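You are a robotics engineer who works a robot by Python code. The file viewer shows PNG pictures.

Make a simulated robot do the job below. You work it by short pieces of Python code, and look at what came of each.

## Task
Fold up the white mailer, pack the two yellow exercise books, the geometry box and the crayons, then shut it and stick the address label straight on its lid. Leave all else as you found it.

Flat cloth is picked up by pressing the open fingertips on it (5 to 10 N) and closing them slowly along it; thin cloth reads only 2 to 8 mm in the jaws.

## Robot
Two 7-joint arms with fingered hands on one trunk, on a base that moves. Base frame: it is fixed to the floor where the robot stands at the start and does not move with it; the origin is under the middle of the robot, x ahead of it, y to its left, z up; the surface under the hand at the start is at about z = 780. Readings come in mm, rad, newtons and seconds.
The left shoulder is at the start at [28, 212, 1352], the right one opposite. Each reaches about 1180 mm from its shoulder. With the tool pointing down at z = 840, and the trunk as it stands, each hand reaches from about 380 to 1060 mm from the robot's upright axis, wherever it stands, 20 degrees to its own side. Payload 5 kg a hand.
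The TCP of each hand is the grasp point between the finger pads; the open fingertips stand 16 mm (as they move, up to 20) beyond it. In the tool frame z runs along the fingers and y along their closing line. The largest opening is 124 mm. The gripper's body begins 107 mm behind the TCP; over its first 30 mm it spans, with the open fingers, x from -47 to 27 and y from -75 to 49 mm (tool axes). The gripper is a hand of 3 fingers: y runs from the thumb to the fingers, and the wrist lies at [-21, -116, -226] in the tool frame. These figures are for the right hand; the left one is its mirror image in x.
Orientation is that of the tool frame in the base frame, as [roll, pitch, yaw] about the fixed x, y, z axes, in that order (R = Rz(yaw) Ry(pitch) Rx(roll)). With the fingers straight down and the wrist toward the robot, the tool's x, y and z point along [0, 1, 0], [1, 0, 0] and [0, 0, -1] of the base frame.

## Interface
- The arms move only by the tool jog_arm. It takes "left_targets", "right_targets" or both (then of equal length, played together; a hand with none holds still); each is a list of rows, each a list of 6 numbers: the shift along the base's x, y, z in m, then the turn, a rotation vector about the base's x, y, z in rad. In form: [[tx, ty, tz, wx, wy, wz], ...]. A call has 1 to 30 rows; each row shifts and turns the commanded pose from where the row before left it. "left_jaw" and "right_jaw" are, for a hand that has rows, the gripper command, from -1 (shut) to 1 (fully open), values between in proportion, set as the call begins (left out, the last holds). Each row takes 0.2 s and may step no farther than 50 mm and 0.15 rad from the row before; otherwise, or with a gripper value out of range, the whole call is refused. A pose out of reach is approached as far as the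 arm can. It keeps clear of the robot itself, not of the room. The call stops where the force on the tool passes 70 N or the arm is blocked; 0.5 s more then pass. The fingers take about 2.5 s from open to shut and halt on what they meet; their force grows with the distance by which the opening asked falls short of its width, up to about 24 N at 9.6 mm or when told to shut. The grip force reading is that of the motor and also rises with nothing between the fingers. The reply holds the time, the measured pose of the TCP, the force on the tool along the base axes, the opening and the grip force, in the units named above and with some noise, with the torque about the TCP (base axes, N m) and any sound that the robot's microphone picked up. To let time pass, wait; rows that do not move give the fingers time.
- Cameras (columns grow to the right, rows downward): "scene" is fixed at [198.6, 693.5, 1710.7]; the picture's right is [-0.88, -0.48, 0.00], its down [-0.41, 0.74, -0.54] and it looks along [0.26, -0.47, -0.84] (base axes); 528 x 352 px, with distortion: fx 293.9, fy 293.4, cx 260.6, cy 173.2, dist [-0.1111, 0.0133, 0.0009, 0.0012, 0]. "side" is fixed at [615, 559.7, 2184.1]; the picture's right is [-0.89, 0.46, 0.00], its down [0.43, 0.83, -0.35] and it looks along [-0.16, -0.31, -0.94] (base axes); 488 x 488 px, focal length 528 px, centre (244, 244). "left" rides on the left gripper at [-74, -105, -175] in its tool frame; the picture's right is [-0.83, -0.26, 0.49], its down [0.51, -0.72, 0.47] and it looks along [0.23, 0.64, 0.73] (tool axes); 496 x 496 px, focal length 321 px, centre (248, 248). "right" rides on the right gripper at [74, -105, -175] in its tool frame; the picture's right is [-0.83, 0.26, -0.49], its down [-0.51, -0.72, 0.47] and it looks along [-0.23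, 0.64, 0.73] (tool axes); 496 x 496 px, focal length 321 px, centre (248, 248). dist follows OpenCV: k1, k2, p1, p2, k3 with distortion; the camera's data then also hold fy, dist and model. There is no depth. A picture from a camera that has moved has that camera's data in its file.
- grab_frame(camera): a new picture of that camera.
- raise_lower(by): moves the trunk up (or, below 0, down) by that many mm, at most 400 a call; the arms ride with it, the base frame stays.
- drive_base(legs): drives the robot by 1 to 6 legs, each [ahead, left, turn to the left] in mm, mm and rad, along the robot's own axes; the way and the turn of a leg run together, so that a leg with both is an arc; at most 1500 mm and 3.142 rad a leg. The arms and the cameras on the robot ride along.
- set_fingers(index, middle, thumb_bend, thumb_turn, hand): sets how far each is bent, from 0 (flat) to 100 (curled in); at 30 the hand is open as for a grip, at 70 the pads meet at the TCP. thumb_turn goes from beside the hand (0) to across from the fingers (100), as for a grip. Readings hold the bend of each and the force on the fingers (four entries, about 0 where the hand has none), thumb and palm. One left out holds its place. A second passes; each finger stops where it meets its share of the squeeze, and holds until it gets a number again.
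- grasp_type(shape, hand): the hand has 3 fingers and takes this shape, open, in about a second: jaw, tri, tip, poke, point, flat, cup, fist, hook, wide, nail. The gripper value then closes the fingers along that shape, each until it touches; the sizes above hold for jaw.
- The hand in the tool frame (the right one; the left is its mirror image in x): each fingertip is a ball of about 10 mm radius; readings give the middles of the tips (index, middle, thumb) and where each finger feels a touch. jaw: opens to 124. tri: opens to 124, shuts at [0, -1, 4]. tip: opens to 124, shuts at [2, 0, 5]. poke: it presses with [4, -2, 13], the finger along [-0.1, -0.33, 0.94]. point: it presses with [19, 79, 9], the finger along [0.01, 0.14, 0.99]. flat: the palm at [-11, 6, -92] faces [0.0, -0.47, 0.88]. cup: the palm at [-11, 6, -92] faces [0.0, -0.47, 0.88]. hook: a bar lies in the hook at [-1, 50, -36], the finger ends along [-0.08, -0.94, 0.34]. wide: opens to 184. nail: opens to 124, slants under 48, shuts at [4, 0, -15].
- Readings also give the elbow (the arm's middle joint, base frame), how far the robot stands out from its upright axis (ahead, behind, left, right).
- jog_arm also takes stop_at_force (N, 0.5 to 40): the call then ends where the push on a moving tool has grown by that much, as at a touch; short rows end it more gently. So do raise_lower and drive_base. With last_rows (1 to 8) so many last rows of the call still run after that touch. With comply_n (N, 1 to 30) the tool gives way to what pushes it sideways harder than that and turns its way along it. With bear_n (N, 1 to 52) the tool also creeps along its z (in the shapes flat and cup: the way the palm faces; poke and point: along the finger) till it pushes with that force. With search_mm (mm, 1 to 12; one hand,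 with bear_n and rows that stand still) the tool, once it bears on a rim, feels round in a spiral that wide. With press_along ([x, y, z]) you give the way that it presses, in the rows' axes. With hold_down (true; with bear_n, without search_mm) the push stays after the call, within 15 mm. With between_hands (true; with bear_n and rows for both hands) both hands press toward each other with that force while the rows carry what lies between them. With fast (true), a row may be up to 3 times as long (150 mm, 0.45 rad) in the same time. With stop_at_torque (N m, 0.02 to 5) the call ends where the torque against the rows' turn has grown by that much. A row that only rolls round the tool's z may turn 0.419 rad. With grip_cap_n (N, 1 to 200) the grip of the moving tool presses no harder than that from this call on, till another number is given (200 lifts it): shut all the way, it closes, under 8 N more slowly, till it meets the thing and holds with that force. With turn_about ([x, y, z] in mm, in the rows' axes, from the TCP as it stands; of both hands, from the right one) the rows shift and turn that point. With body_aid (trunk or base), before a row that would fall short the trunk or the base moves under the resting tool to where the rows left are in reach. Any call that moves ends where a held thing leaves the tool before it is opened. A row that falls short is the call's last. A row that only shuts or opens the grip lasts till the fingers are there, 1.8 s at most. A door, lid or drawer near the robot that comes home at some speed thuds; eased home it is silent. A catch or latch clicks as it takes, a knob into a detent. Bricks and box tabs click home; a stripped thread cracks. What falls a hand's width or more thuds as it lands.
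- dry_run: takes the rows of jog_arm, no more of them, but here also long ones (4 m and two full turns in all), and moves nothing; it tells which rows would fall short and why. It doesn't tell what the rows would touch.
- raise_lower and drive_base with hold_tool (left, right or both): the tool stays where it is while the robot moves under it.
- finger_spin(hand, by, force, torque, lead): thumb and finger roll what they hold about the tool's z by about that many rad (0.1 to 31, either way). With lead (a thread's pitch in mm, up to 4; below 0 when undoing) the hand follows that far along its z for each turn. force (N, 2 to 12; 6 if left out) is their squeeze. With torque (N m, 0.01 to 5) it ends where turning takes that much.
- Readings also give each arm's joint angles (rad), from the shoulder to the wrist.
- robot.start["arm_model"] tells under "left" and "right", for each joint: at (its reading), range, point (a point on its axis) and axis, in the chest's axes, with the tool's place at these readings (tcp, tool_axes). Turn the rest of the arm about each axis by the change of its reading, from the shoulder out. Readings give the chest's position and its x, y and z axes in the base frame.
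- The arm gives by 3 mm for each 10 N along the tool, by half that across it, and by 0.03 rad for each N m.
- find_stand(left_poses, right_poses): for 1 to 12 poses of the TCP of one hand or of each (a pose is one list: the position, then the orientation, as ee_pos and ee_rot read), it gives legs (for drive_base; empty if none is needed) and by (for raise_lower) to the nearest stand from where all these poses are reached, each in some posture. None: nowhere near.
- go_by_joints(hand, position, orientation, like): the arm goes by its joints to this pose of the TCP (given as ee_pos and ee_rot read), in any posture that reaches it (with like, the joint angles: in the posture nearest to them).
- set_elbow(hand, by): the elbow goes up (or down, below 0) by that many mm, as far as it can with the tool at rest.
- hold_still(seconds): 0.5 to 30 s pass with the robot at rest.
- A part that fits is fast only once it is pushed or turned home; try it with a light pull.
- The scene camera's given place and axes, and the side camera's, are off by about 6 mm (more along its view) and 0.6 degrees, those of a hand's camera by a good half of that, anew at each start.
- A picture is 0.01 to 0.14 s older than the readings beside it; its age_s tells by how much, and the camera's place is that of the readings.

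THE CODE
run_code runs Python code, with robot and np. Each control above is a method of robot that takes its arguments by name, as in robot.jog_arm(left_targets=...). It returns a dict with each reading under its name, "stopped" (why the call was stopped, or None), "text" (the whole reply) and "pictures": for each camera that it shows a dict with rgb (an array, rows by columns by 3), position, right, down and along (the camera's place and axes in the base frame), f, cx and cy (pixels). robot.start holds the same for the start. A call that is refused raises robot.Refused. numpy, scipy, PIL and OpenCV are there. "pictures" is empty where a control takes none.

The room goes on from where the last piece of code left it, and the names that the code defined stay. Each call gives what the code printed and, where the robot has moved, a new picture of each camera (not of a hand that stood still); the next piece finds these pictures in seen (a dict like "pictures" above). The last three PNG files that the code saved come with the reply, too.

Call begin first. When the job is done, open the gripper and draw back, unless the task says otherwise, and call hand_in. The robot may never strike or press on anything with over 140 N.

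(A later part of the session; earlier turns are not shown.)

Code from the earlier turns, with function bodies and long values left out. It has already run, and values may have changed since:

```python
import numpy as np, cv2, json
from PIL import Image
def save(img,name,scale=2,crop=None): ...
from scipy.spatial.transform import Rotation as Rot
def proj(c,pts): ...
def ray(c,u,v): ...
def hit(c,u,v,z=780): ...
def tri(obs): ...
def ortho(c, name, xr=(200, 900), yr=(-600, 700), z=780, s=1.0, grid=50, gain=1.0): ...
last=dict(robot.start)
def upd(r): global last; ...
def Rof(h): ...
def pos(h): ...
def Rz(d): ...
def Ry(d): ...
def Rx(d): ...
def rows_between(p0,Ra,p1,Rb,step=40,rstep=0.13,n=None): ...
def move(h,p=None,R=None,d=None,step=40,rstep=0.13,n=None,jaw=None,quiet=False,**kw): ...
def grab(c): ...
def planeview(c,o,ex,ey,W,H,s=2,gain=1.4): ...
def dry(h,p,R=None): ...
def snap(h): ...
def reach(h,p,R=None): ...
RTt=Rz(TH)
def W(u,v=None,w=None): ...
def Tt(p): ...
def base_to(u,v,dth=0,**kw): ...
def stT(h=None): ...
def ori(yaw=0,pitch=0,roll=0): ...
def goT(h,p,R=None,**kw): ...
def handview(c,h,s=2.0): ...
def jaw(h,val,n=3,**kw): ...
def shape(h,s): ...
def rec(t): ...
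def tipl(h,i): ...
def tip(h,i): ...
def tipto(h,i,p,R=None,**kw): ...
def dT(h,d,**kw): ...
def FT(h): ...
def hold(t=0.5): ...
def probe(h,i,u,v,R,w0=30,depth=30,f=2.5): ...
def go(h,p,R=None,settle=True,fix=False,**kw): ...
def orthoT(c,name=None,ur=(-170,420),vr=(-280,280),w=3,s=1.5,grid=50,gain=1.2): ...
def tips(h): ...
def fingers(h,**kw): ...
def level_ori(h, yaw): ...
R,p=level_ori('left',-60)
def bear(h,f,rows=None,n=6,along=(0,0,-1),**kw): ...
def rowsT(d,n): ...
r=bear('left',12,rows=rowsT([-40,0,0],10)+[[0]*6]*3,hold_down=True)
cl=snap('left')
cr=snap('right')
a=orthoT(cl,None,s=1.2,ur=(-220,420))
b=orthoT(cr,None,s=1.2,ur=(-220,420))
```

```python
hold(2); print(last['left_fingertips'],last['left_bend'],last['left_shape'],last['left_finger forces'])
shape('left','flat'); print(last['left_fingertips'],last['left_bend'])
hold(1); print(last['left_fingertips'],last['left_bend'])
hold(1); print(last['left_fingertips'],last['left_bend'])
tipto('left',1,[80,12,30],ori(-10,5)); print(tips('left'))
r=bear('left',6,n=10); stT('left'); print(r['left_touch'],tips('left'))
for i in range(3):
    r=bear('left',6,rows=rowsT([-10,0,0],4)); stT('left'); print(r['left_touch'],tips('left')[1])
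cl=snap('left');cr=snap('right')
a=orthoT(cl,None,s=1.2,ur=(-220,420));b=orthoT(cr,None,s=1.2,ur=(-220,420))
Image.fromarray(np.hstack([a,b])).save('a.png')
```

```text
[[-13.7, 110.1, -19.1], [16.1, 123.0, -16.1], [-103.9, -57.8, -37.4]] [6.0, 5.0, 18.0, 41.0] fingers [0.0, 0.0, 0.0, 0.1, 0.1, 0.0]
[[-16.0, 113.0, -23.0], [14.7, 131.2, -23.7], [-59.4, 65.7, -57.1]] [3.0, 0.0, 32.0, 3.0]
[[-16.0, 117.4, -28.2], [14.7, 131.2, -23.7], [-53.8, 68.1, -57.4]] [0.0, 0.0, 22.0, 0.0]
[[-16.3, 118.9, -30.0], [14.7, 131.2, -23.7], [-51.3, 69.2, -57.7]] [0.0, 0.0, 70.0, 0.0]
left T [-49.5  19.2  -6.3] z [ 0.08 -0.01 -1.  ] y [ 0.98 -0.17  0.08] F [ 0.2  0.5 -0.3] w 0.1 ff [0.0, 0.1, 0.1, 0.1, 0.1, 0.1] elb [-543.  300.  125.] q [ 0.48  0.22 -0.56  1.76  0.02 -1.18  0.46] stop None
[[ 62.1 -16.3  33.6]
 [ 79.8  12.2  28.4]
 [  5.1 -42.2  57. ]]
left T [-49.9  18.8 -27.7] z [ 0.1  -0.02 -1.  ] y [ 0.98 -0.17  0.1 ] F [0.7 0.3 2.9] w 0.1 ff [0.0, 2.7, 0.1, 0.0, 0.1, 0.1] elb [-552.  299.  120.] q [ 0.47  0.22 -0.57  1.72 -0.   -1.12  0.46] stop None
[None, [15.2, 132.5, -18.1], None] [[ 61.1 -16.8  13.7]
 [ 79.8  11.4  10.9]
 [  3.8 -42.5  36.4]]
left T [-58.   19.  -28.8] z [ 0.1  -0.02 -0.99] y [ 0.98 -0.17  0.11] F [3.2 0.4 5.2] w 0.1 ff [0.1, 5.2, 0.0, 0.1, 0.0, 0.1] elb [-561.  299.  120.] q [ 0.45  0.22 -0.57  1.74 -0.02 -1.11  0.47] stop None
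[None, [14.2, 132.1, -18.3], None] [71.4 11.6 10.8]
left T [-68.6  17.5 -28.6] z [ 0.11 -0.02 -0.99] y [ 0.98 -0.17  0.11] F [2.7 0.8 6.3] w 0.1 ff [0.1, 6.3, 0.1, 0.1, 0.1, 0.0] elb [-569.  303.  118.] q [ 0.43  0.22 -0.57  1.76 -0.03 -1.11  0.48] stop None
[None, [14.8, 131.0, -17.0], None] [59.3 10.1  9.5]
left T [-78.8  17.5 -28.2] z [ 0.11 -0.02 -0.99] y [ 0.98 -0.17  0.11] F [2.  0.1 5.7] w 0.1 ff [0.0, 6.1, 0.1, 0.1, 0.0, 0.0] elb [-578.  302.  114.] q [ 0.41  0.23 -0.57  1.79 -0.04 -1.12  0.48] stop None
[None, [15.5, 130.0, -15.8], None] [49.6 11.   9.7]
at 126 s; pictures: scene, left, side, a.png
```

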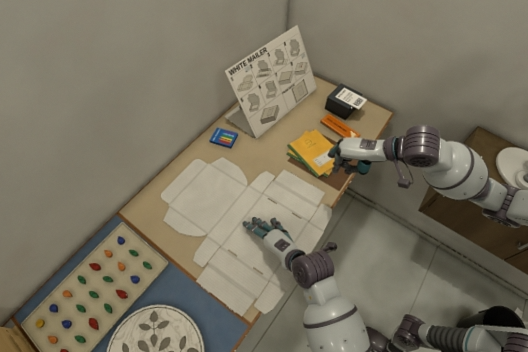

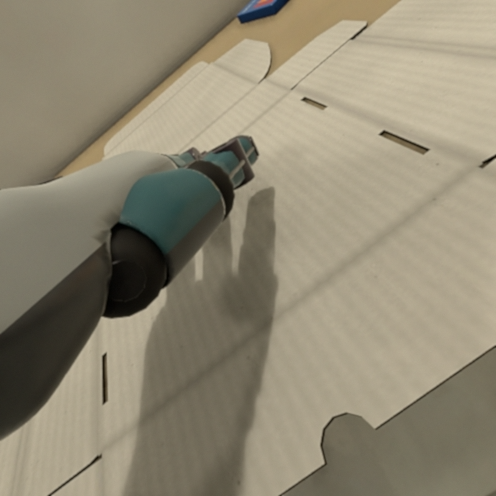

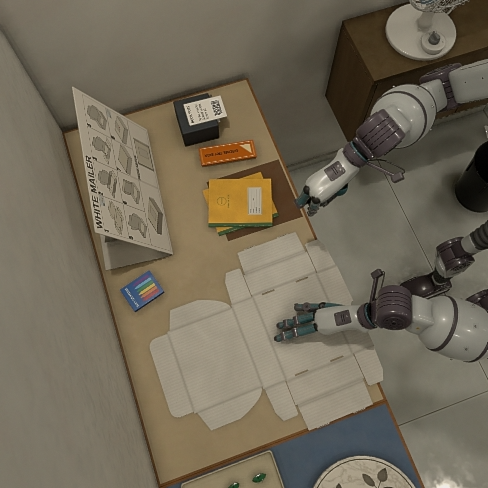

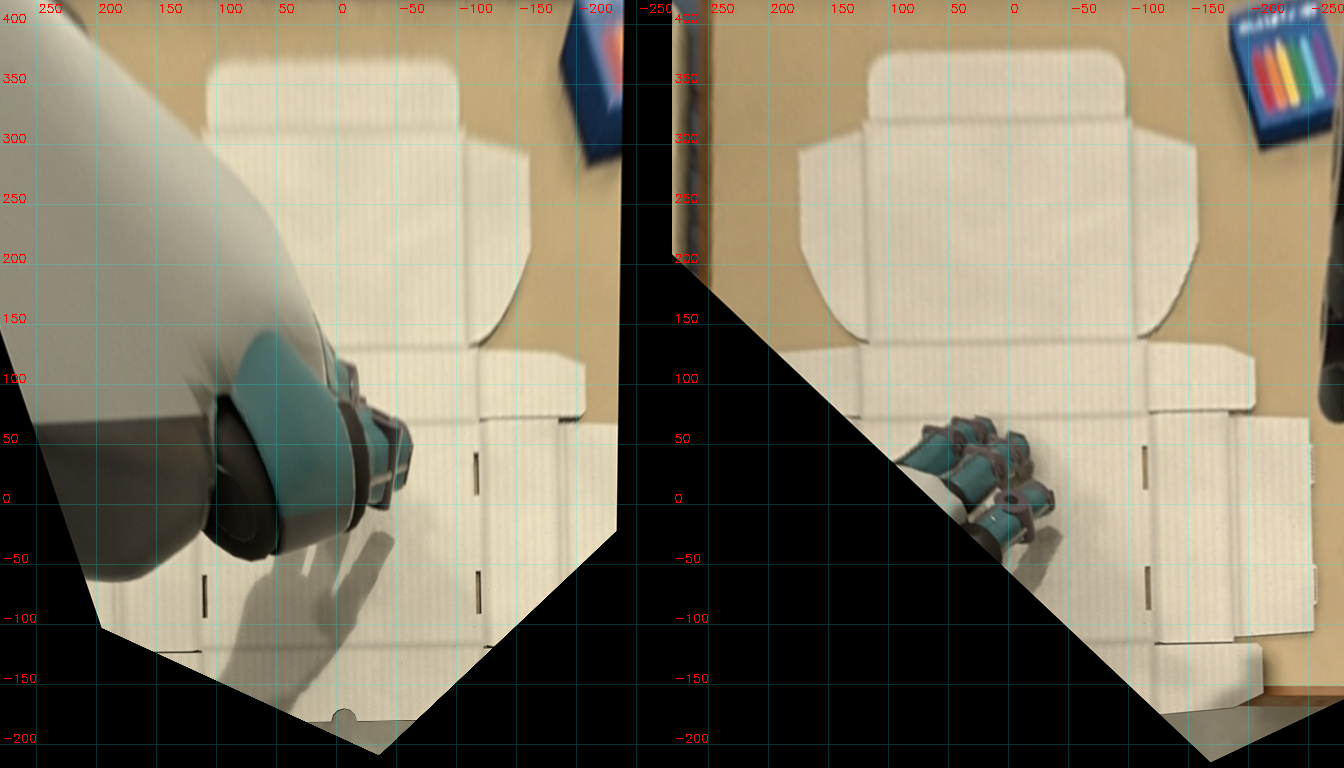

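```python
r=bear('left',4,rows=rowsT([-30,0,0],10)); stT('left'); print(r['left_touch'],tips('left')[1])
dT('left',[0,0,100],quiet=True)
goT('left',[-40,170,170],ori(-30,0))
shape('left','jaw'); hold(2.5); print(last['left_fingertips'])
cl=snap('left');cr=snap('right')
a=orthoT(cl,None,s=1.2,ur=(-220,420));b=orthoT(cr,None,s=1.2,ur=(-220,420))
Image.fromarray(np.hstack([a,b])).save('a.png')
```

```text
left T [-109.9   18.7  -26.1] z [ 0.1  -0.02 -0.99] y [ 0.98 -0.17  0.1 ] F [ 2.1 -0.5  4.1] w 0.1 ff [0.0, 4.0, 0.0, 0.1, 0.0, 0.1] elb [-602.  311.  110.] q [ 0.36  0.24 -0.58  1.86 -0.06 -1.15  0.49] stop None
[None, [16.1, 129.3, -15.4], None] [18.4 12.2 11.7]
left T [-38.8 171.2 169.8] z [-0.  0. -1.] y [ 0.87 -0.5  -0.  ] F [ 0.1 -0.5  1.3] w 0.1 ff [0.0, 0.0, 0.0, 0.0, 0.1, 0.0] elb [-480.  430.  202.] q [ 0.67  0.49 -0.36  1.91  0.68 -1.45  0.01] stop None
[[-7.7, 71.8, 4.3], [15.6, 71.8, 5.2], [-0.4, -73.6, 1.9]]
at 135 s; pictures: scene, left, side, a.png
```

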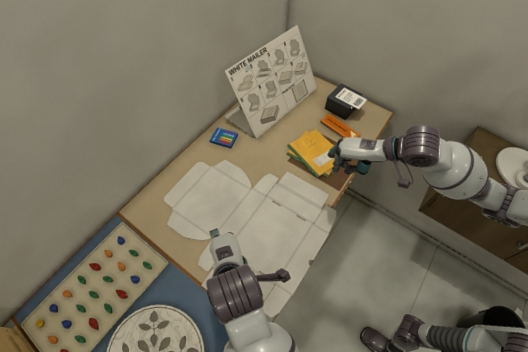

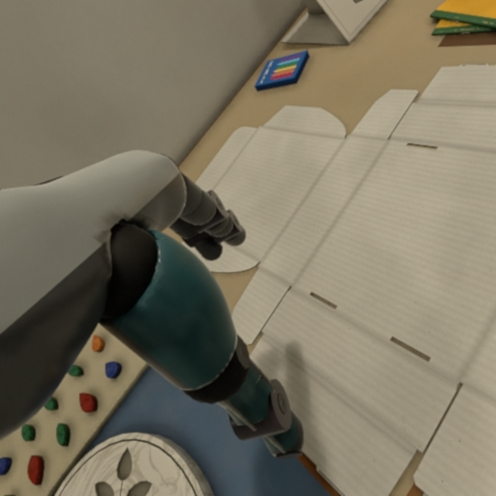

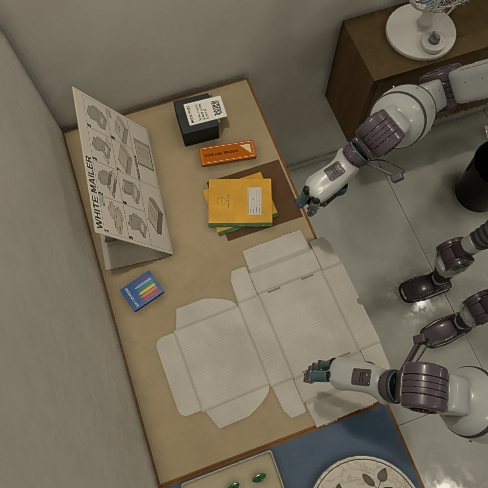

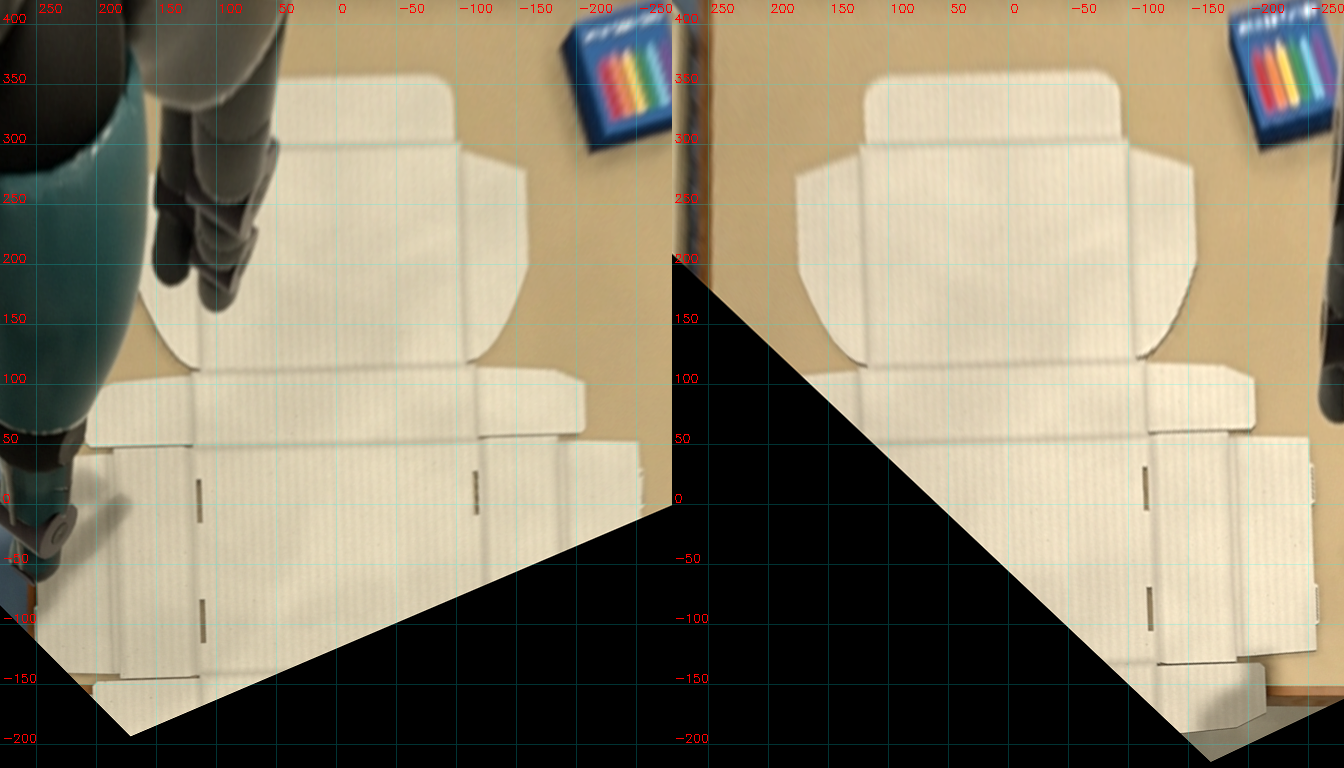

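```python
from scipy.optimize import least_squares
PAN={}
def addp(n,par,hp,ax,poly): PAN[n]=dict(par=par,hp=np.array(list(hp)+[1.5],float),ax=np.array(list(ax)+[0.]),poly=np.array([list(q)+[1.5] for q in poly],float))
addp('base',None,(0,0),(1,0),[(-95,-122),(95,-122),(95,122),(-95,122)])
addp('F','base',(-95,0),(0,1),[(-95,-119),(-157.5,-119),(-157.5,119),(-95,119)])
addp('B','base',(95,0),(0,-1),[(95,-119),(157.5,-119),(157.5,119),(95,119)])
addp('lid','B',(157.5,0),(0,-1),[(157.5,-111),(341,-111),(341,111),(157.5,111)])
addp('tuck','lid',(341,0),(0,-1),[(341,-106),(385,-106),(396,-101),(400,-90),(400,90),(396,101),(385,106),(341,106)])
for s,n in((1,'L'),(-1,'R')):
    ear=[(97.5,119),(97.5,205),(101,209),(140,209),(151,185),(155,119)]
    addp('eF'+n,'F',(0,119*s),(s,0),[(-a,b*s) for a,b in ear])
    addp('eB'+n,'B',(0,119*s),(s,0),[(a,b*s) for a,b in ear])
    addp('d'+n,'lid',(0,111*s),(s,0),[(a,b*s) for a,b in[(160,111),(163,120),(172,132),(200,148),(238,165),(317,165),(335,111)]])
    addp('o'+n,'base',(0,122*s),(s,0),[(a,b*s) for a,b in[(-96,122),(-96,185.5),(96,185.5),(96,122)]])
    addp('s'+n,'o'+n,(0,185.5*s),(s,0),[(a,b*s) for a,b in[(-92,185.5),(-92,192),(92,192),(92,185.5)]])
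    addp('i'+n,'s'+n,(0,192*s),(s,0),[(a,b*s) for a,b in[(-91,192),(-89,252),(-67,252),(-65,255.5),(-35,255.5),(-33,252),(33,252),(35,255.5),(65,255.5),(67,252),(89,252),(91,192)]])
box=dict(u=-43.,v=-1.,th=1.9); ang={k:0. for k in PAN}
def B2T(p,b=None):
    b=b or box; return np.asarray(p,float)@Rz(b['th']).T+np.array([b['u'],b['v'],0])
def T2B(p,b=None):
    b=b or box; return (np.asarray(p,float)-np.array([b['u'],b['v'],0]))@Rz(b['th'])
def pxf(n,pts,a=None):
    a=a or ang; pts=np.asarray(pts,float)
    while PAN[n]['par'] is not None:
        q=PAN[n]; pts=(pts-q['hp'])@Rot.from_rotvec(q['ax']*np.radians(a[n])).as_matrix().T+q['hp']; n=q['par']
    return pts
SL=[(a,b) for b in(115.5,-115.5) for a in(-68,-32,32,68)]
def overlay(c,name=None,s=2,a=None,b=None,only=None,gain=1.2,crop=None):
    im=cv2.resize(np.asarray(c['rgb']).astype(np.uint8),None,fx=s,fy=s,interpolation=cv2.INTER_CUBIC)
    im=np.clip(im*gain,0,255).astype(np.uint8)
    def line(P3,col,closed=True):
        uv=(proj(c,W(B2T(P3,b)))+0.5)*s-0.5
        if (uv<-5000).any(): return
        cv2.polylines(im,[np.round(uv*16).astype(np.int32)],closed,col,1,cv2.LINE_AA,4)
    for n in PAN:
        if only and n not in only: continue
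        line(pxf(n,PAN[n]['poly'],a),(255,0,0) if n[0] in 'FBol' else (0,90,255))
    for i in range(0,8,2): line(np.array([list(SL[i])+[3],list(SL[i+1])+[3]]),(0,200,0),False)
    if crop: im=im[int(crop[1]*s):int(crop[3]*s),int(crop[0]*s):int(crop[2]*s)]
    if name: Image.fromarray(im).save(name)
    return im
def slots(c,dbg=False):
    # dark slot centres in box frame, found near where the model expects them
    out=[]
    for (a,b) in[(-50,115.5),(50,115.5),(-50,-115.5),(50,-115.5)]:
        U,V=np.meshgrid(np.arange(-30,30.1,0.5)+a,np.arange(-12,12.1,0.5)+b,indexing='ij')
        uv=proj(c,W(B2T(np.stack([U,V,np.full_like(U,2.)],-1)))).astype(np.float32)
        H,Wd=c['rgb'].shape[:2]
        if uv.min()<0 or uv[...,0].max()>Wd-1 or uv[...,1].max()>H-1: continue
        g=cv2.remap(np.asarray(c['rgb']).astype(np.float32).mean(2),uv[...,0],uv[...,1],cv2.INTER_LINEAR)
        bh=cv2.morphologyEx(g,cv2.MORPH_BLACKHAT,np.ones((1,19),np.uint8))/np.median(g)
        m=(bh>0.5*bh.max()).astype(np.uint8); n,lab,stt,cen=cv2.connectedComponentsWithStats(m)
        if n<2: continue
        k=1+np.argmax(stt[1:,4]); L=stt[k,3]*0.5; wd=stt[k,2]*0.5
        if 31<L<41 and wd<9 and bh.max()>0.15:
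            uu=(U[lab==k].min()+U[lab==k].max())/2; vv=V[lab==k].mean(); out.append(((a,b),B2T([uu,vv,0])[:2]))
    return out
def fitbox(cs,setit=True):
    obs=[o for c in cs for o in slots(c)]
    if len(obs)<2: print('too few',obs); return
    f=lambda x:np.concatenate([B2T([*a,0],dict(u=x[0],v=x[1],th=x[2]))[:2]-p for a,p in obs])
    s=least_squares(f,[box['u'],box['v'],box['th']]); print('fit',s.x.round(2),'n',len(obs),'res',s.fun.round(1))
    if setit: box.update(u=s.x[0],v=s.x[1],th=s.x[2])
fitbox([cl],False);fitbox([cr],False);fitbox([cl,cr])
Image.fromarray(np.hstack([overlay(cl,s=1.5),overlay(cr,s=1.5)])).save('a.png')
shape('right','flat'); hold(2.5); print(last['right_fingertips'])
```

```text
fit [-43.27  -2.95   1.65] n 3 res [ 0.4 -0.2 -0.3 -0.2 -0.1  0.4]
fit [-40.28  -0.55   2.03] n 2 res [ 0.5  0.  -0.5 -0. ]
fit [-41.98  -2.08   2.18] n 5 res [ 0.7  0.2 -0.1  1.   2.2  1.8 -0.9 -1.6 -1.9 -1.4]
[[16.2, 118.6, -31.0], [-14.8, 131.4, -24.1], [50.4, 69.1, -58.2]]
at 138 s; pictures: scene, right, side, a.png
```

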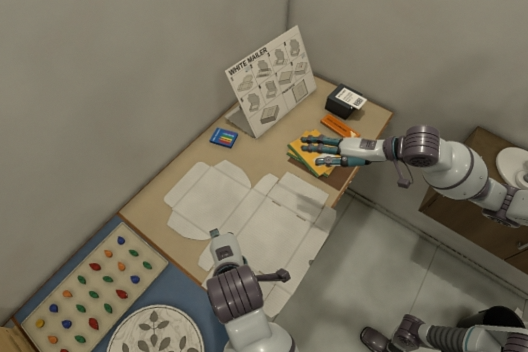

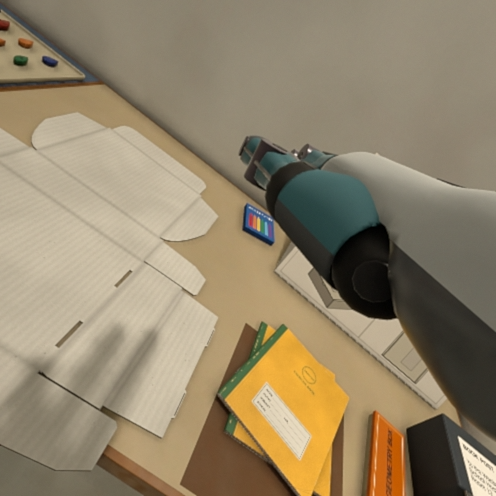

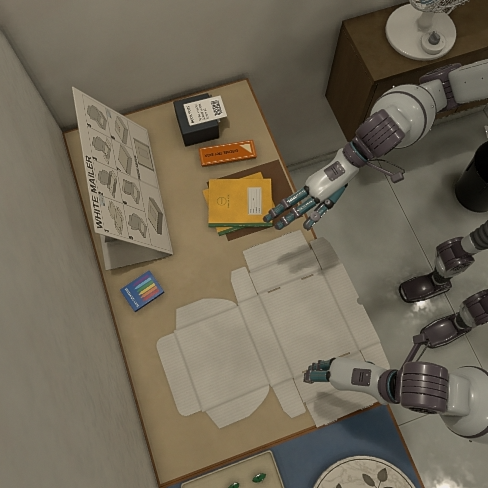

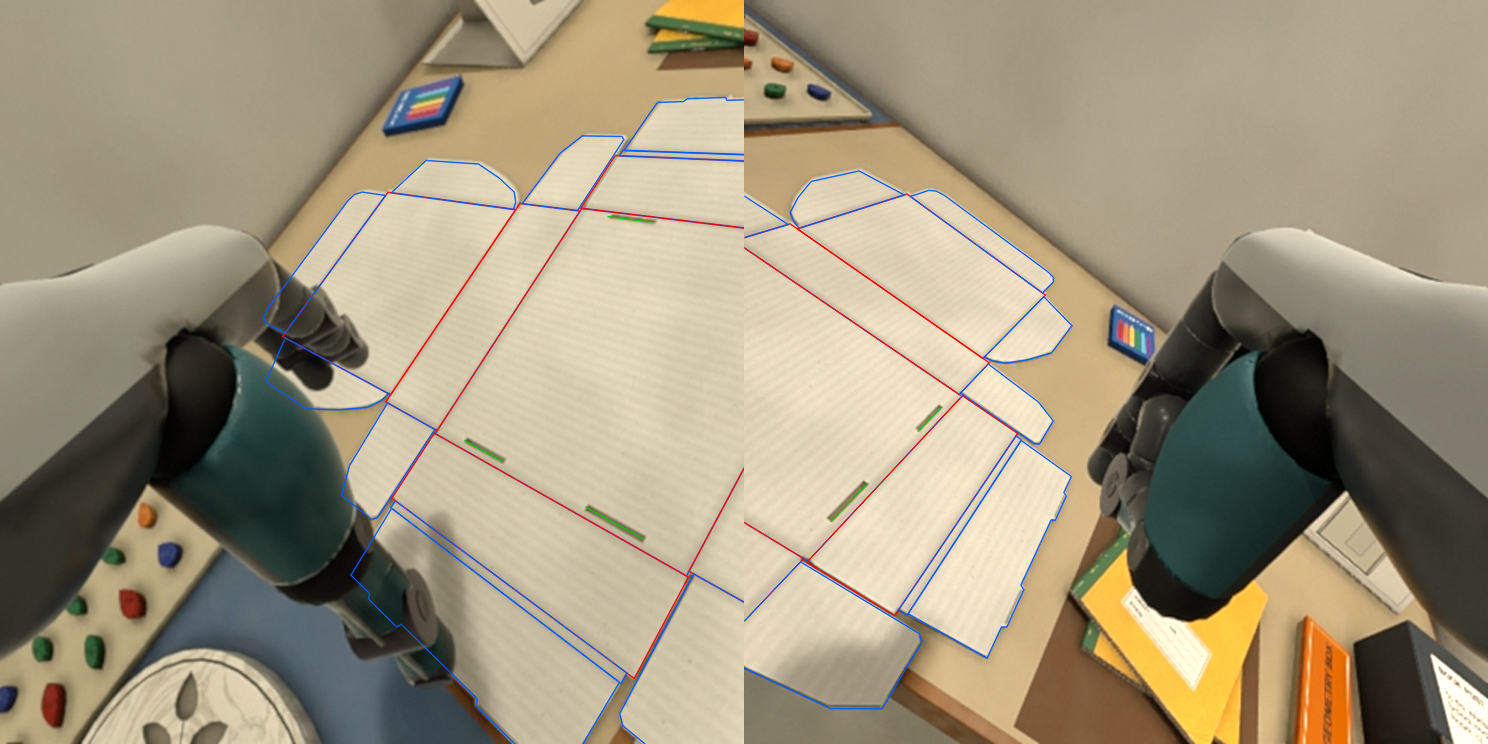

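```python
def oriB(yaw=0,pitch=0,roll=0): return ori(yaw+box['th'],pitch,roll)
def goB(h,p,R=None,**kw): return goT(h,B2T(p),R,**kw)
def tipB(h,i): return T2B(tip(h,i))
def tipsB(h): return np.array([tipB(h,i) for i in range(3)]).round(1)
def tiptoB(h,i,p,R=None,**kw): return tipto(h,i,B2T(p),R,**kw)
goB('left',[8,42,60],oriB(-75,1.3)); goB('left',[8,42,22],oriB(-75,1.3))
r=bear('left',14,n=12,hold_down=True); stT('left'); print(r['left_touch'],tipsB('left'))
tiptoB('right',1,[-200,-90,120],oriB(0,35))
tiptoB('right',1,[-200,-70,-35],oriB(0,38))
print(tipsB('right'))
```

```text
left T [-34.4  41.7  58.7] z [ 0.   -0.02 -1.  ] y [ 0.29 -0.96  0.02] F [ 0.3 -0.2  0.1] w 122.0 ff [0.1, 0.0, 0.1, 0.0, 0.0, 0.0] elb [-431.  373.  203.] q [ 0.78  0.38 -0.59  1.56  1.04 -1.32 -0.73] stop None
left T [-36.   40.4  21.2] z [ 0.01 -0.03 -1.  ] y [ 0.29 -0.96  0.03] F [ 0.9 -0.3 -0.1] w 122.0 ff [0.0, 0.0, 0.1, 0.1, 0.1, 0.0] elb [-440.  368.  192.] q [ 0.75  0.37 -0.6   1.51  1.03 -1.26 -0.77] stop None
left T [-36.4  39.6  15.8] z [ 0.02 -0.03 -1.  ] y [ 0.29 -0.96  0.03] F [-4.   3.5 13. ] w 115.2 ff [0.1, 8.4, 0.1, 0.1, 5.0, 0.1] elb [-441.  367.  190.] q [ 0.74  0.36 -0.6   1.5   1.03 -1.25 -0.79] stop None
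[None, [10.7, 75.4, 14.7], [-0.4, -74.1, 9.8]] [[ 18.2 -30.   13.8]
 [ 40.1 -24.3  12.8]
 [-11.7 112.4  11.7]]
right T [-329.1  -91.6   24.6] z [ 0.57  0.02 -0.82] y [0.82 0.03 0.57] F [-0.1 -0.   0.2] w 119.1 ff [0.0, 0.0, 0.1, 0.0, 0.0, 0.0] elb [-967. -268.  190.] q [-0.48  0.14 -0.3   2.26 -0.85 -0.41  0.81] stop None
right T [-329.9  -65.8 -134.4] z [ 0.61  0.02 -0.79] y [0.79 0.02 0.61] F [ 0.5 -0.4 -0.5] w 119.1 ff [0.0, 0.0, 0.0, 0.1, 0.0, 0.0] elb [-896. -323.  156.] q [-0.3   0.26 -0.5   1.81 -1.68 -0.53  1.81] stop None
[[-215.5  -37.2  -37.1]
 [-201.3  -68.3  -34.8]
 [-271.1   -2.7  -45.8]]
at 151 s; pictures: scene, right, left, side
```

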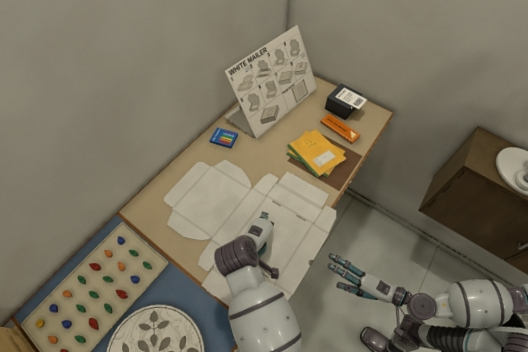

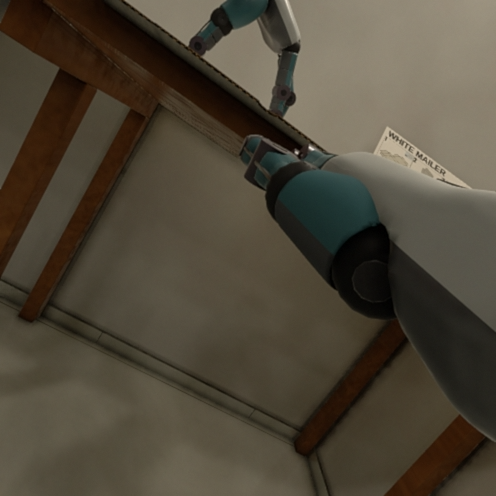

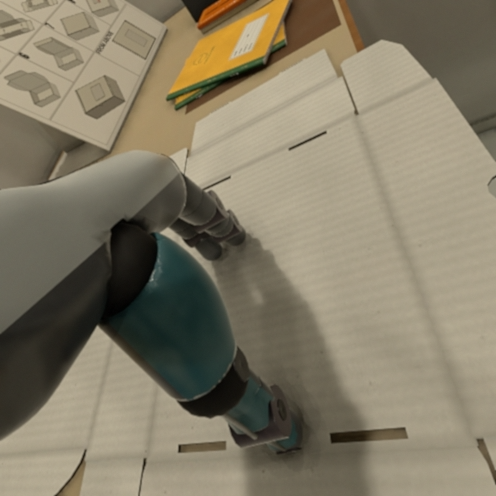

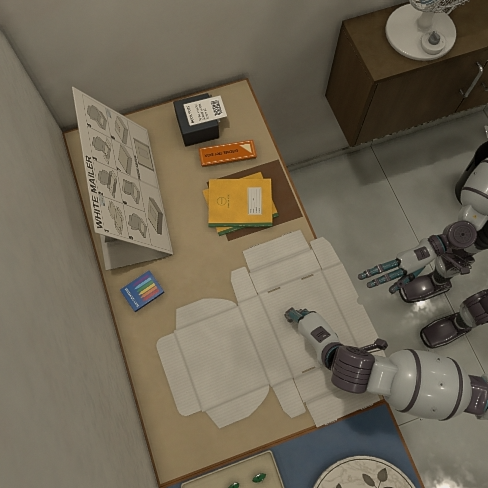

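```python
def path(h,i,wps,step=8,rstep=0.08,guard=12,tl=None,check=True,**kw):
    # wps: list of (point of tip i in box frame, R)
    if tl is None: tl=tipl(h,i) if i is not None else np.zeros(3)
    p0=pos(h);Ra=Rof(h); rows=[]
    for p,R in wps:
        if R is None: R=Ra
        p1=W(B2T(p))-R@tl
        rows+=rows_between(p0,Ra,p1,R,step,rstep); p0,Ra=p1,R
    r=None
    for k in range(0,len(rows),30):
        ch=rows[k:k+30]
        if check:
            t=robot.dry_run(**{h+'_targets':ch})['text']
            if 'every row is in reach' not in t: print(t); raise RuntimeError('reach')
        a={h+'_targets':ch}
        if guard: a['stop_at_force']=guard
        r=upd(robot.jog_arm(**a,**kw))
        if 'leant' in r['text'] or 'short by' in r['text']: print(r['text'][-500:])
        snd=[l for l in r['text'].split('\n') if any(w in l for w in('sound','click','heard','thud','crack','microphone'))]
        if snd: print('SOUND',snd)
        if r['stopped']: print('STOP',r['stopped']); break
    return r
def FB(h): return FT(h)@Rz(box['th'])
def rep(h,i,t=''):
    o='left' if h=='right' else 'right'
    print(t,'tip',tipB(h,i).round(1),'F',FB(h).round(1),'ff',last[h+'_finger forces'],'touch',last.get(h+'_touch') if max(last[h+'_finger forces'])>0.25 else None,'| other F',FB(o).round(1),last[o+'_finger forces'])
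def fpt(th,r=45,off=11,v=-70):
    t=np.radians(th); return [-95-r*np.cos(t)-off*np.sin(t),v,1.5+r*np.sin(t)-off*np.cos(t)]
fR=lambda th: oriB(0,38-28*th/140)
path('right',1,[([-142,-70,-30],fR(0))],guard=4); rep('right',1,'under')
for th in (0,10,20,30,45,60,75,90):
    r=path('right',1,[(fpt(th),fR(th))]); rep('right',1,th)
    if r['stopped']: break
hold(2); rep('right',1,'held')
```

```text
under tip [-142.9  -69.2  -32.6] F [-0.3 -0.6  0.3] ff [0.0, 0.0, 0.0, 0.1, 0.0, 0.0] touch None | other F [-1.1  2.5 15.3] [0.0, 7.9, 0.0, 0.0, 7.2, 0.1]
0 tip [-139.9  -68.9  -10.1] F [-1.3  0.1 -1.2] ff [0.1, 1.6, 0.0, 0.0, 0.0, 0.1] touch [None, [-14.5, 124.1, -44.3], None] | other F [-2.1  2.7 14.6] [0.1, 8.0, 0.0, 0.1, 7.3, 0.0]
10 tip [-141.3  -71.8   -2. ] F [ 0.5  0.1 -3.3] ff [0.0, 3.1, 0.0, 0.1, 0.0, 0.0] touch [None, [-14.6, 125.5, -43.7], None] | other F [-1.6  0.8 15.8] [0.0, 6.4, 0.0, 0.1, 8.6, 0.0]
20 tip [-144.2  -71.7    4.6] F [-1.6 -1.2 -4.6] ff [0.0, 4.6, 0.0, 0.1, 0.0, 0.0] touch [None, [-15.6, 126.8, -42.1], None] | other F [-0.6  1.3 13.4] [0.1, 6.9, 0.0, 0.0, 8.0, 0.0]
30 tip [-136.8  -71.9   10.5] F [-4.6 -1.8 -6.1] ff [0.6, 6.3, 0.0, 0.0, 0.0, 0.0] touch [[11.7, 123.6, -37.1], [-14.2, 134.4, -22.8], None] | other F [ 2.8  0.5 15.7] [0.0, 6.4, 0.0, 0.1, 8.9, 0.0]
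45 tip [-133.9  -66.9   31.5] F [-3.  -2.3 -6.5] ff [0.0, 6.6, 0.0, 0.0, 0.0, 0.0] touch [None, [-14.0, 140.9, -28.6], None] | other F [ 0.7  2.4 15.1] [0.1, 6.9, 0.0, 0.0, 9.5, 0.1]
60 tip [-128.9  -72.7   32.1] F [-5.1 -2.7 -6.1] ff [0.1, 7.3, 0.0, 0.1, 0.0, 0.0] touch [None, [-12.1, 140.6, -22.0], None] | other F [ 2.5  1.  13.5] [0.0, 6.2, 0.0, 0.1, 8.2, 0.0]
75 tip [-118.   -69.4   41.5] F [-5.5 -2.7 -6.4] ff [0.0, 8.2, 0.1, 0.1, 0.0, 0.1] touch [None, [-9.6, 141.5, -21.0], None] | other F [ 3.2  1.4 15.2] [0.0, 6.9, 0.0, 0.0, 8.4, 0.1]
90 tip [-100.8  -66.6   53.9] F [-0.5 -0.  -0.1] ff [0.0, 0.0, 0.0, 0.0, 0.0, 0.0] touch None | other F [ 2.4 -1.6 10.4] [0.0, 2.7, 0.1, 0.0, 8.3, 0.1]
held tip [-103.5  -68.4   50.8] F [ 0.  -0.5  0. ] ff [0.0, 0.0, 0.1, 0.1, 0.0, 0.0] touch None | other F [-0.6  1.3 12.4] [0.1, 4.6, 0.1, 0.0, 8.0, 0.0]
at 168 s; pictures: scene, right, left, side
```

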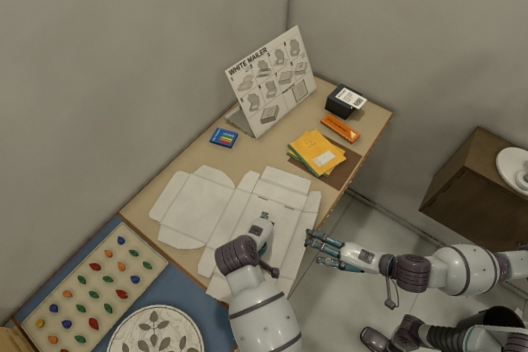

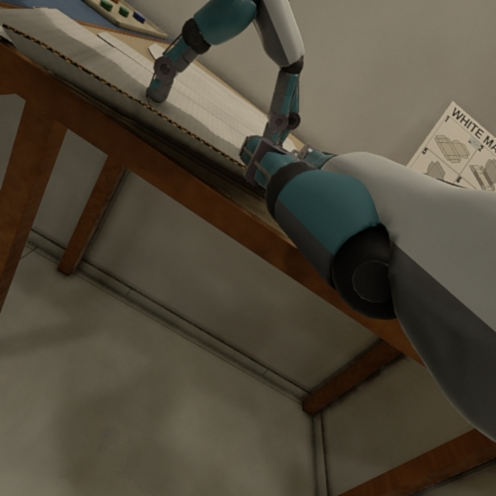

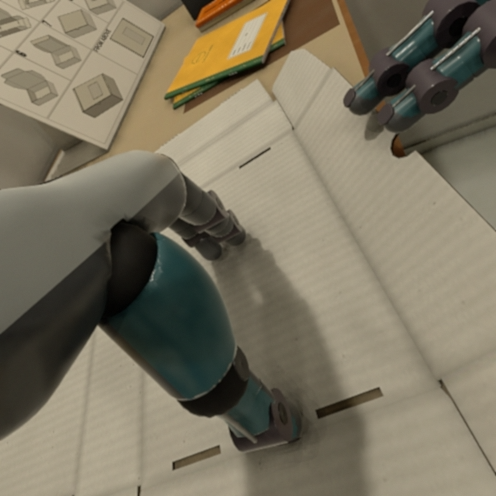

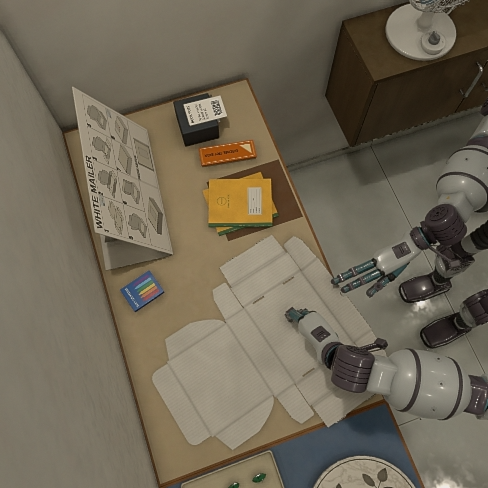

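```python
dT('right',[-30,-40,80],quiet=True)
dT('left',[0,0,60],quiet=True)
goT('left',[-70,170,200],ori(-25,0))
goT('right',[-120,-200,200],ori(20,10))
cl=snap('left');cr=snap('right')
a=orthoT(cl,None,s=1.2,ur=(-220,420));b=orthoT(cr,None,s=1.2,ur=(-220,420))
Image.fromarray(np.hstack([a,b])).save('a.png')
```

```text
left T [-72.1 170.2 199.4] z [ 0. -0. -1.] y [ 0.91 -0.42  0.  ] F [ 0.5 -1.1  0.6] w 119.9 ff [0.0, 0.0, 0.0, 0.0, 0.0, 0.0] elb [-490.  440.  200.] q [ 0.64  0.52 -0.35  2.04  0.64 -1.52  0.16] stop None
right T [-121.2 -196.9  201.1] z [ 0.16  0.06 -0.99] y [0.92 0.34 0.17] F [0.7 0.6 0. ] w 119.1 ff [0.0, 0.1, 0.0, 0.0, 0.0, 0.0] elb [-569. -537.  243.] q [ 0.47  0.79 -0.37  2.24  0.6  -1.24  0.41] stop None
at 177 s; pictures: scene, right, left, side, a.png
```

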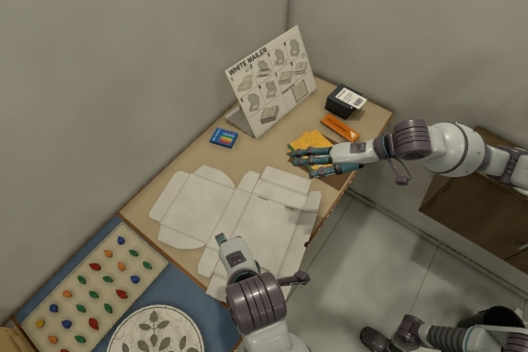

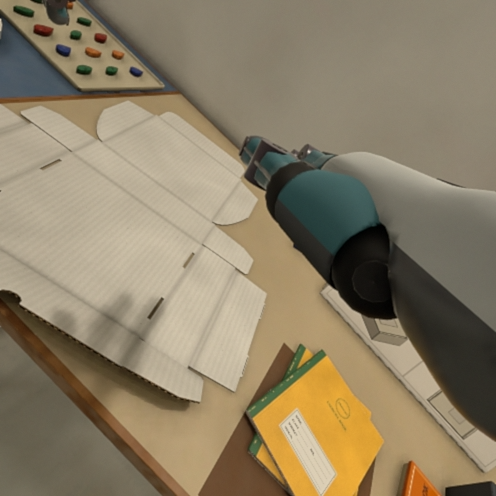

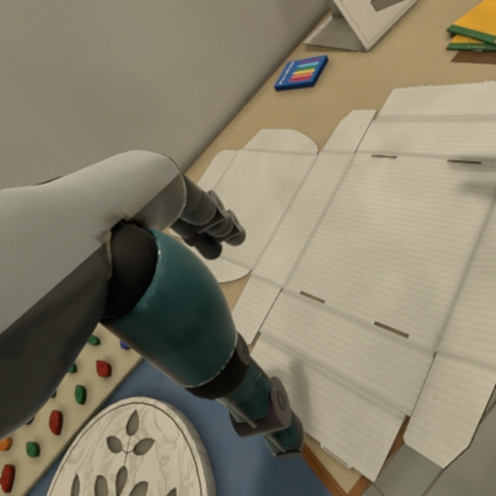

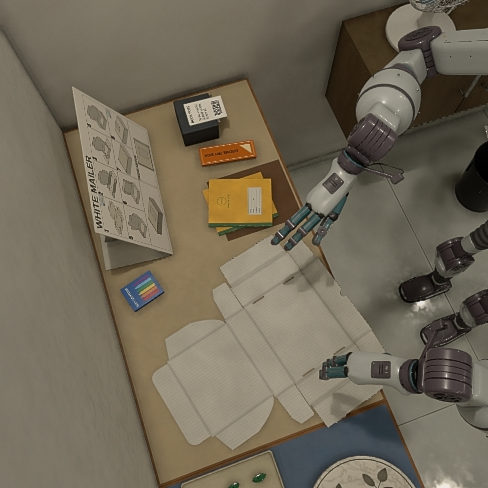

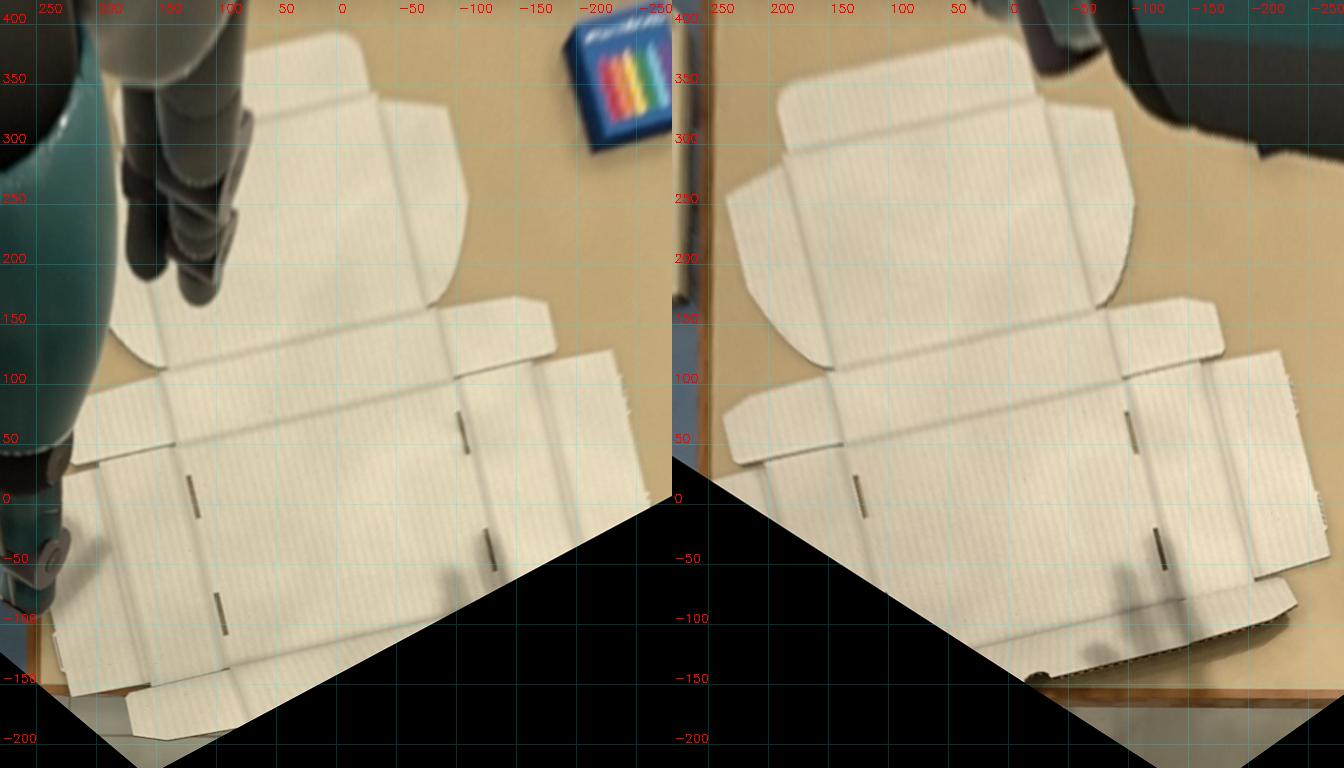

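```python
box.update(u=-17,v=-4,th=13.3); fitbox([cl],False);fitbox([cr],False);fitbox([cl,cr])
ang['F']=22
Image.fromarray(np.hstack([overlay(cl,s=1.5),overlay(cr,s=1.5)])).save('a.png')
CMD={}
def sync(h): CMD[h]=(pos(h),Rof(h))
def jog(h,rows,**kw):
    r=upd(robot.jog_arm(**{h+'_targets':rows},**kw))
    t=r['text']
    if 'leant' in t or 'short by' in t: print(t[-600:])
    snd=[l for l in t.split('\n') if any(w in l for w in('sound','click','heard','thud','crack','microphone'))]
    if snd: print('SOUND',snd)
    if r['stopped'] or 'bear_n' in kw or 'comply_n' in kw or 'short by' in t or h not in CMD: CMD.pop(h,None)
    else:
        p,R=CMD[h]
        for q in rows: p=p+np.array(q[:3])*1000; R=Rot.from_rotvec(q[3:]).as_matrix()@R
        CMD[h]=(p,R)
    return r
def cmd(h):
    if h not in CMD: sync(h)
    return CMD[h]
def pathW(h,wps,step=8,rstep=0.08,guard=12,check=True,jaw=None,**kw):
    p0,Ra=cmd(h); rows=[]
    for p1,R in wps:
        if R is None: R=Ra
        rows+=rows_between(p0,Ra,p1,R,step,rstep); p0,Ra=p1,R
    for k in range(0,len(rows),30):
        ch=rows[k:k+30]
        if check:
            t=robot.dry_run(**{h+'_targets':ch})['text']
            if 'every row is in reach' not in t: print(t); raise RuntimeError('reach')
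        a=dict(kw)
        if guard: a['stop_at_force']=guard
        if jaw is not None: a[h+'_jaw']=jaw
        r=jog(h,ch,**a)
        if r['stopped']: print('STOP',r['stopped']); break
    return r
def path(h,i,wps,tl=None,**kw):
    if tl is None: tl=tipl(h,i) if i is not None else np.zeros(3)
    out=[];Ra=cmd(h)[1]
    for p,R in wps:
        if R is None: R=Ra
        out.append((W(B2T(p))-R@tl,R)); Ra=R
    return pathW(h,out,**kw)
def go(h,p,R=None,fix=False,quiet=False,guard=None,step=35,rstep=0.12,**kw):
    if R is None: R=cmd(h)[1]
    r=pathW(h,[(np.asarray(p,float),R)],step=step,rstep=rstep,guard=guard,**kw)
    if r['stopped'] and not guard: print(r['text']); raise RuntimeError('stopped')
    s=r['stopped']; hold(0.6)
    if fix and not s:
        e=np.linalg.norm(pos(h)-p); er=np.linalg.norm(Rot.from_matrix(Rof(h)@R.T).as_rotvec())
        if e>1.2 or er>0.012:
            sync(h); pathW(h,[(np.asarray(p,float),R)],guard=None,check=False); hold(0.6); CMD[h]=(np.asarray(p,float),R)
    last['stopped']=s
    if not quiet: stT(h)
    return r
def dT(h,d,R=None,**kw): return go(h,cmd(h)[0]+RTt@np.asarray(d,float),R,**kw)
def dB(h,d,R=None,**kw): return dT(h,Rz(box['th'])@np.asarray(d,float),R,**kw)
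def bear(h,f,rows=None,n=6,along=(0,0,-1),**kw):
    if rows is None: rows=[[0]*6]*n
    return jog(h,rows,bear_n=f,press_along=list(RTt@np.array(along,float)),**kw)
def jaw(h,val,n=3,**kw): return jog(h,[[0]*6]*n,**{h+'_jaw':val},**kw)
hold(0.5); sync('left'); sync('right')
shape('left','wide'); hold(2); print(last['left_fingertips'],last['left_grip_width'])
jaw('left',0.8,5); hold(1); print(last['left_fingertips'],last['left_grip_width'])
```

```text
fit [-15.32  -4.97  13.3 ] n 3 res [ 0.5 -0.1 -0.3 -0.4 -0.2  0.5]
fit [-14.52  -1.16  13.45] n 3 res [-0.1 -1.7  0.1  1.2 -0.   0.6]
fit [-14.86  -3.09  13.49] n 6 res [ 0.6  1.5 -0.2  1.6  0.6  2.6 -0.5 -3.6 -0.2 -0.8 -0.3 -1.3]
[[-7.9, 100.5, -19.3], [16.2, 101.5, -18.2], [-0.2, -102.3, -20.1]] 183.9
[[-7.9, 92.1, -10.0], [15.9, 93.4, -9.2], [-0.9, -93.7, -10.7]] 166.1
at 184 s; pictures: scene, left, side, a.png
```

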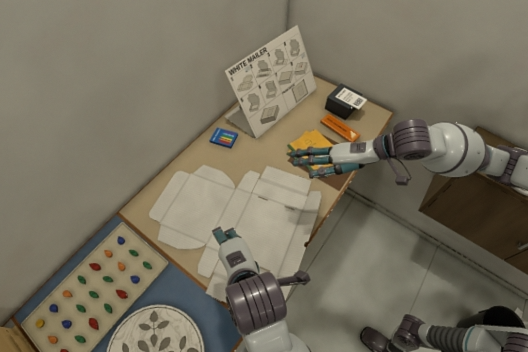

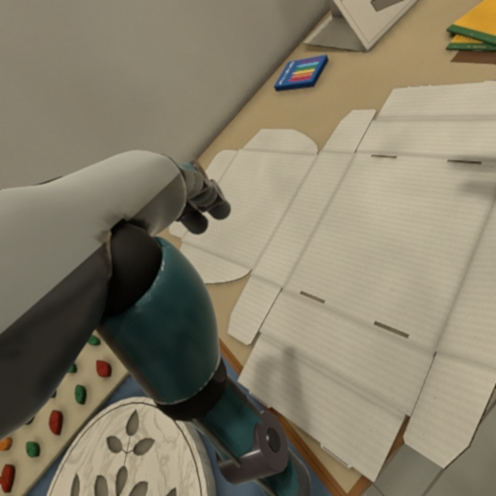

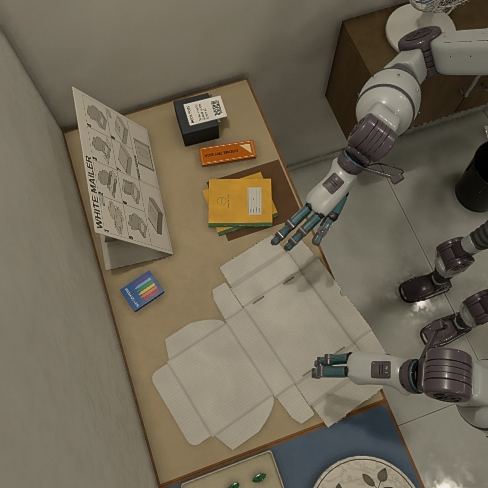

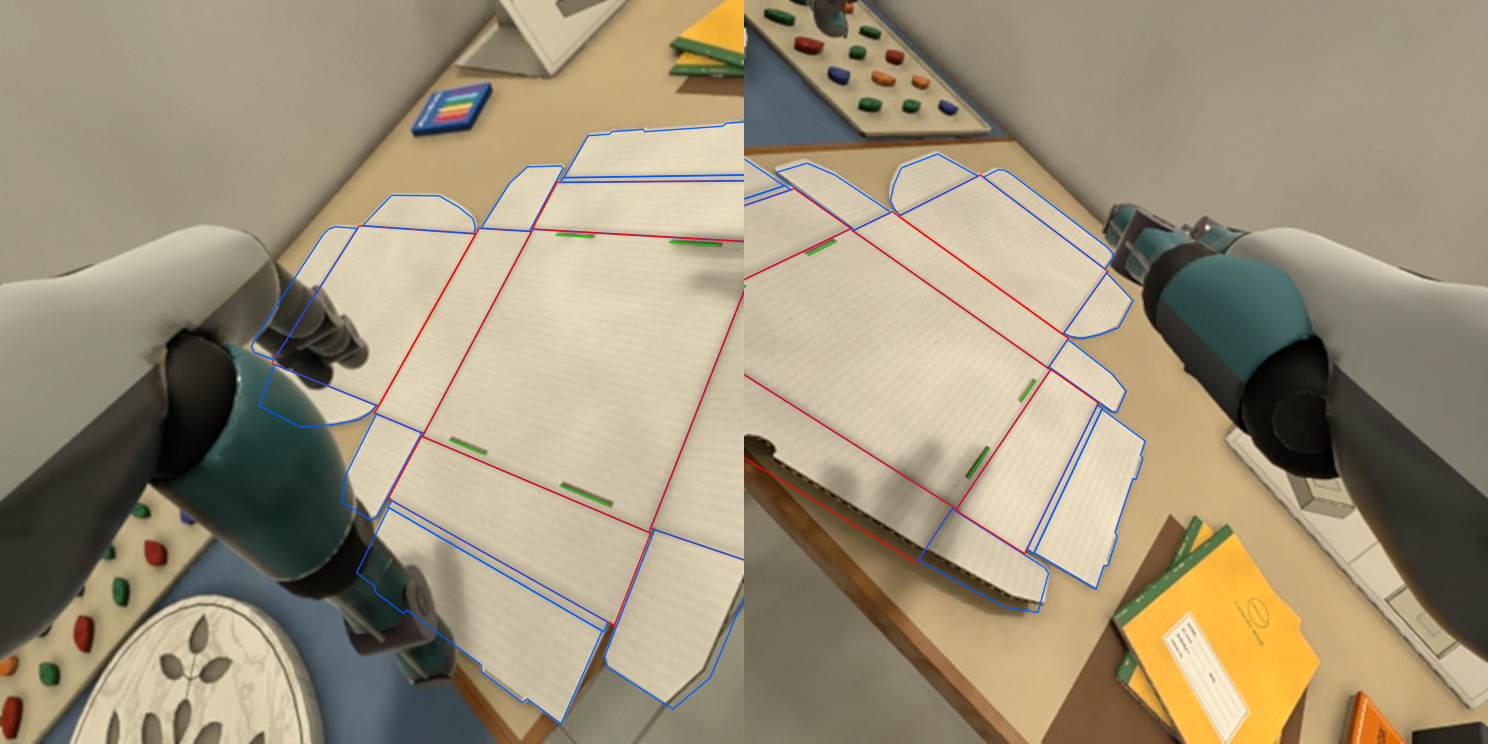

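```python
ang['F']=30
goB('left',[-5,0,50],oriB(-82,0)); goB('left',[-5,0,8],oriB(-82,0),fix=True)
r=bear('left',30,n=14,hold_down=True); stT('left'); print(r['left_touch'],tipsB('left'))
tiptoB('right',1,[-210,-60,100],oriB(0,30))
tiptoB('right',1,[-200,22,14],oriB(0,32),fix=True)
print(tipsB('right'))
cl=snap('left'); fitbox([cl],False)
```

```text
left T [-18.8  -4.6  50.8] z [ 0. -0. -1.] y [ 0.37 -0.93  0.  ] F [ 0.4  0.5 -0.8] w 166.1 ff [0.0, 0.1, 0.0, 0.0, 0.0, 0.0] elb [-412.  341.  204.] q [ 0.82  0.31 -0.65  1.51  0.94 -1.26 -0.6 ] stop None
left T [-19.5  -3.    9.4] z [-0. -0. -1.] y [ 0.37 -0.93  0.  ] F [-0.1 -0.4  0.1] w 166.1 ff [0.0, 0.1, 0.1, 0.1, 0.1, 0.0] elb [-422.  336.  192.] q [ 0.79  0.3  -0.66  1.45  0.94 -1.2  -0.65] stop None
left T [-18.9  -4.8   1. ] z [ 0.01 -0.01 -1.  ] y [ 0.37 -0.93  0.01] F [-2.2  2.1 29. ] w 168.5 ff [3.5, 11.8, 0.1, 0.0, 14.8, 0.1] elb [-423.  334.  194.] q [ 0.78  0.3  -0.66  1.43  0.94 -1.18 -0.67] stop None
[[-10.8, 94.4, -1.0], [11.1, 96.4, -1.5], [1.5, -95.3, -2.5]] [[  0.9 -91.2  11.6]
 [ 24.5 -90.   14.2]
 [-17.4  93.7  11. ]]
right T [-308.9 -120.9   13.7] z [ 0.49  0.12 -0.86] y [0.84 0.2  0.5 ] F [-0.6  0.4 -0.5] w 119.1 ff [0.1, 0.1, 0.0, 0.0, 0.0, 0.0] elb [-901. -393.  186.] q [-0.36  0.41 -0.3   2.26 -0.38 -0.47  0.58] stop None
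right T [-314.3  -37.3  -76.4] z [ 0.52  0.12 -0.85] y [0.82 0.2  0.53] F [ 0.5 -0.1  0. ] w 119.1 ff [0.0, 0.1, 0.1, 0.0, 0.1, 0.1] elb [-919. -261.  158.] q [-0.36  0.13 -0.32  2.01 -0.6  -0.24  0.56] stop None
[[-214.9   52.5   12.5]
 [-201.8   21.2   13.5]
 [-271.8   87.     9.6]]
too few [((-50, -115.5), array([ -35.78678391, -131.26654965]))]
at 198 s; pictures: scene, right, left, side
```

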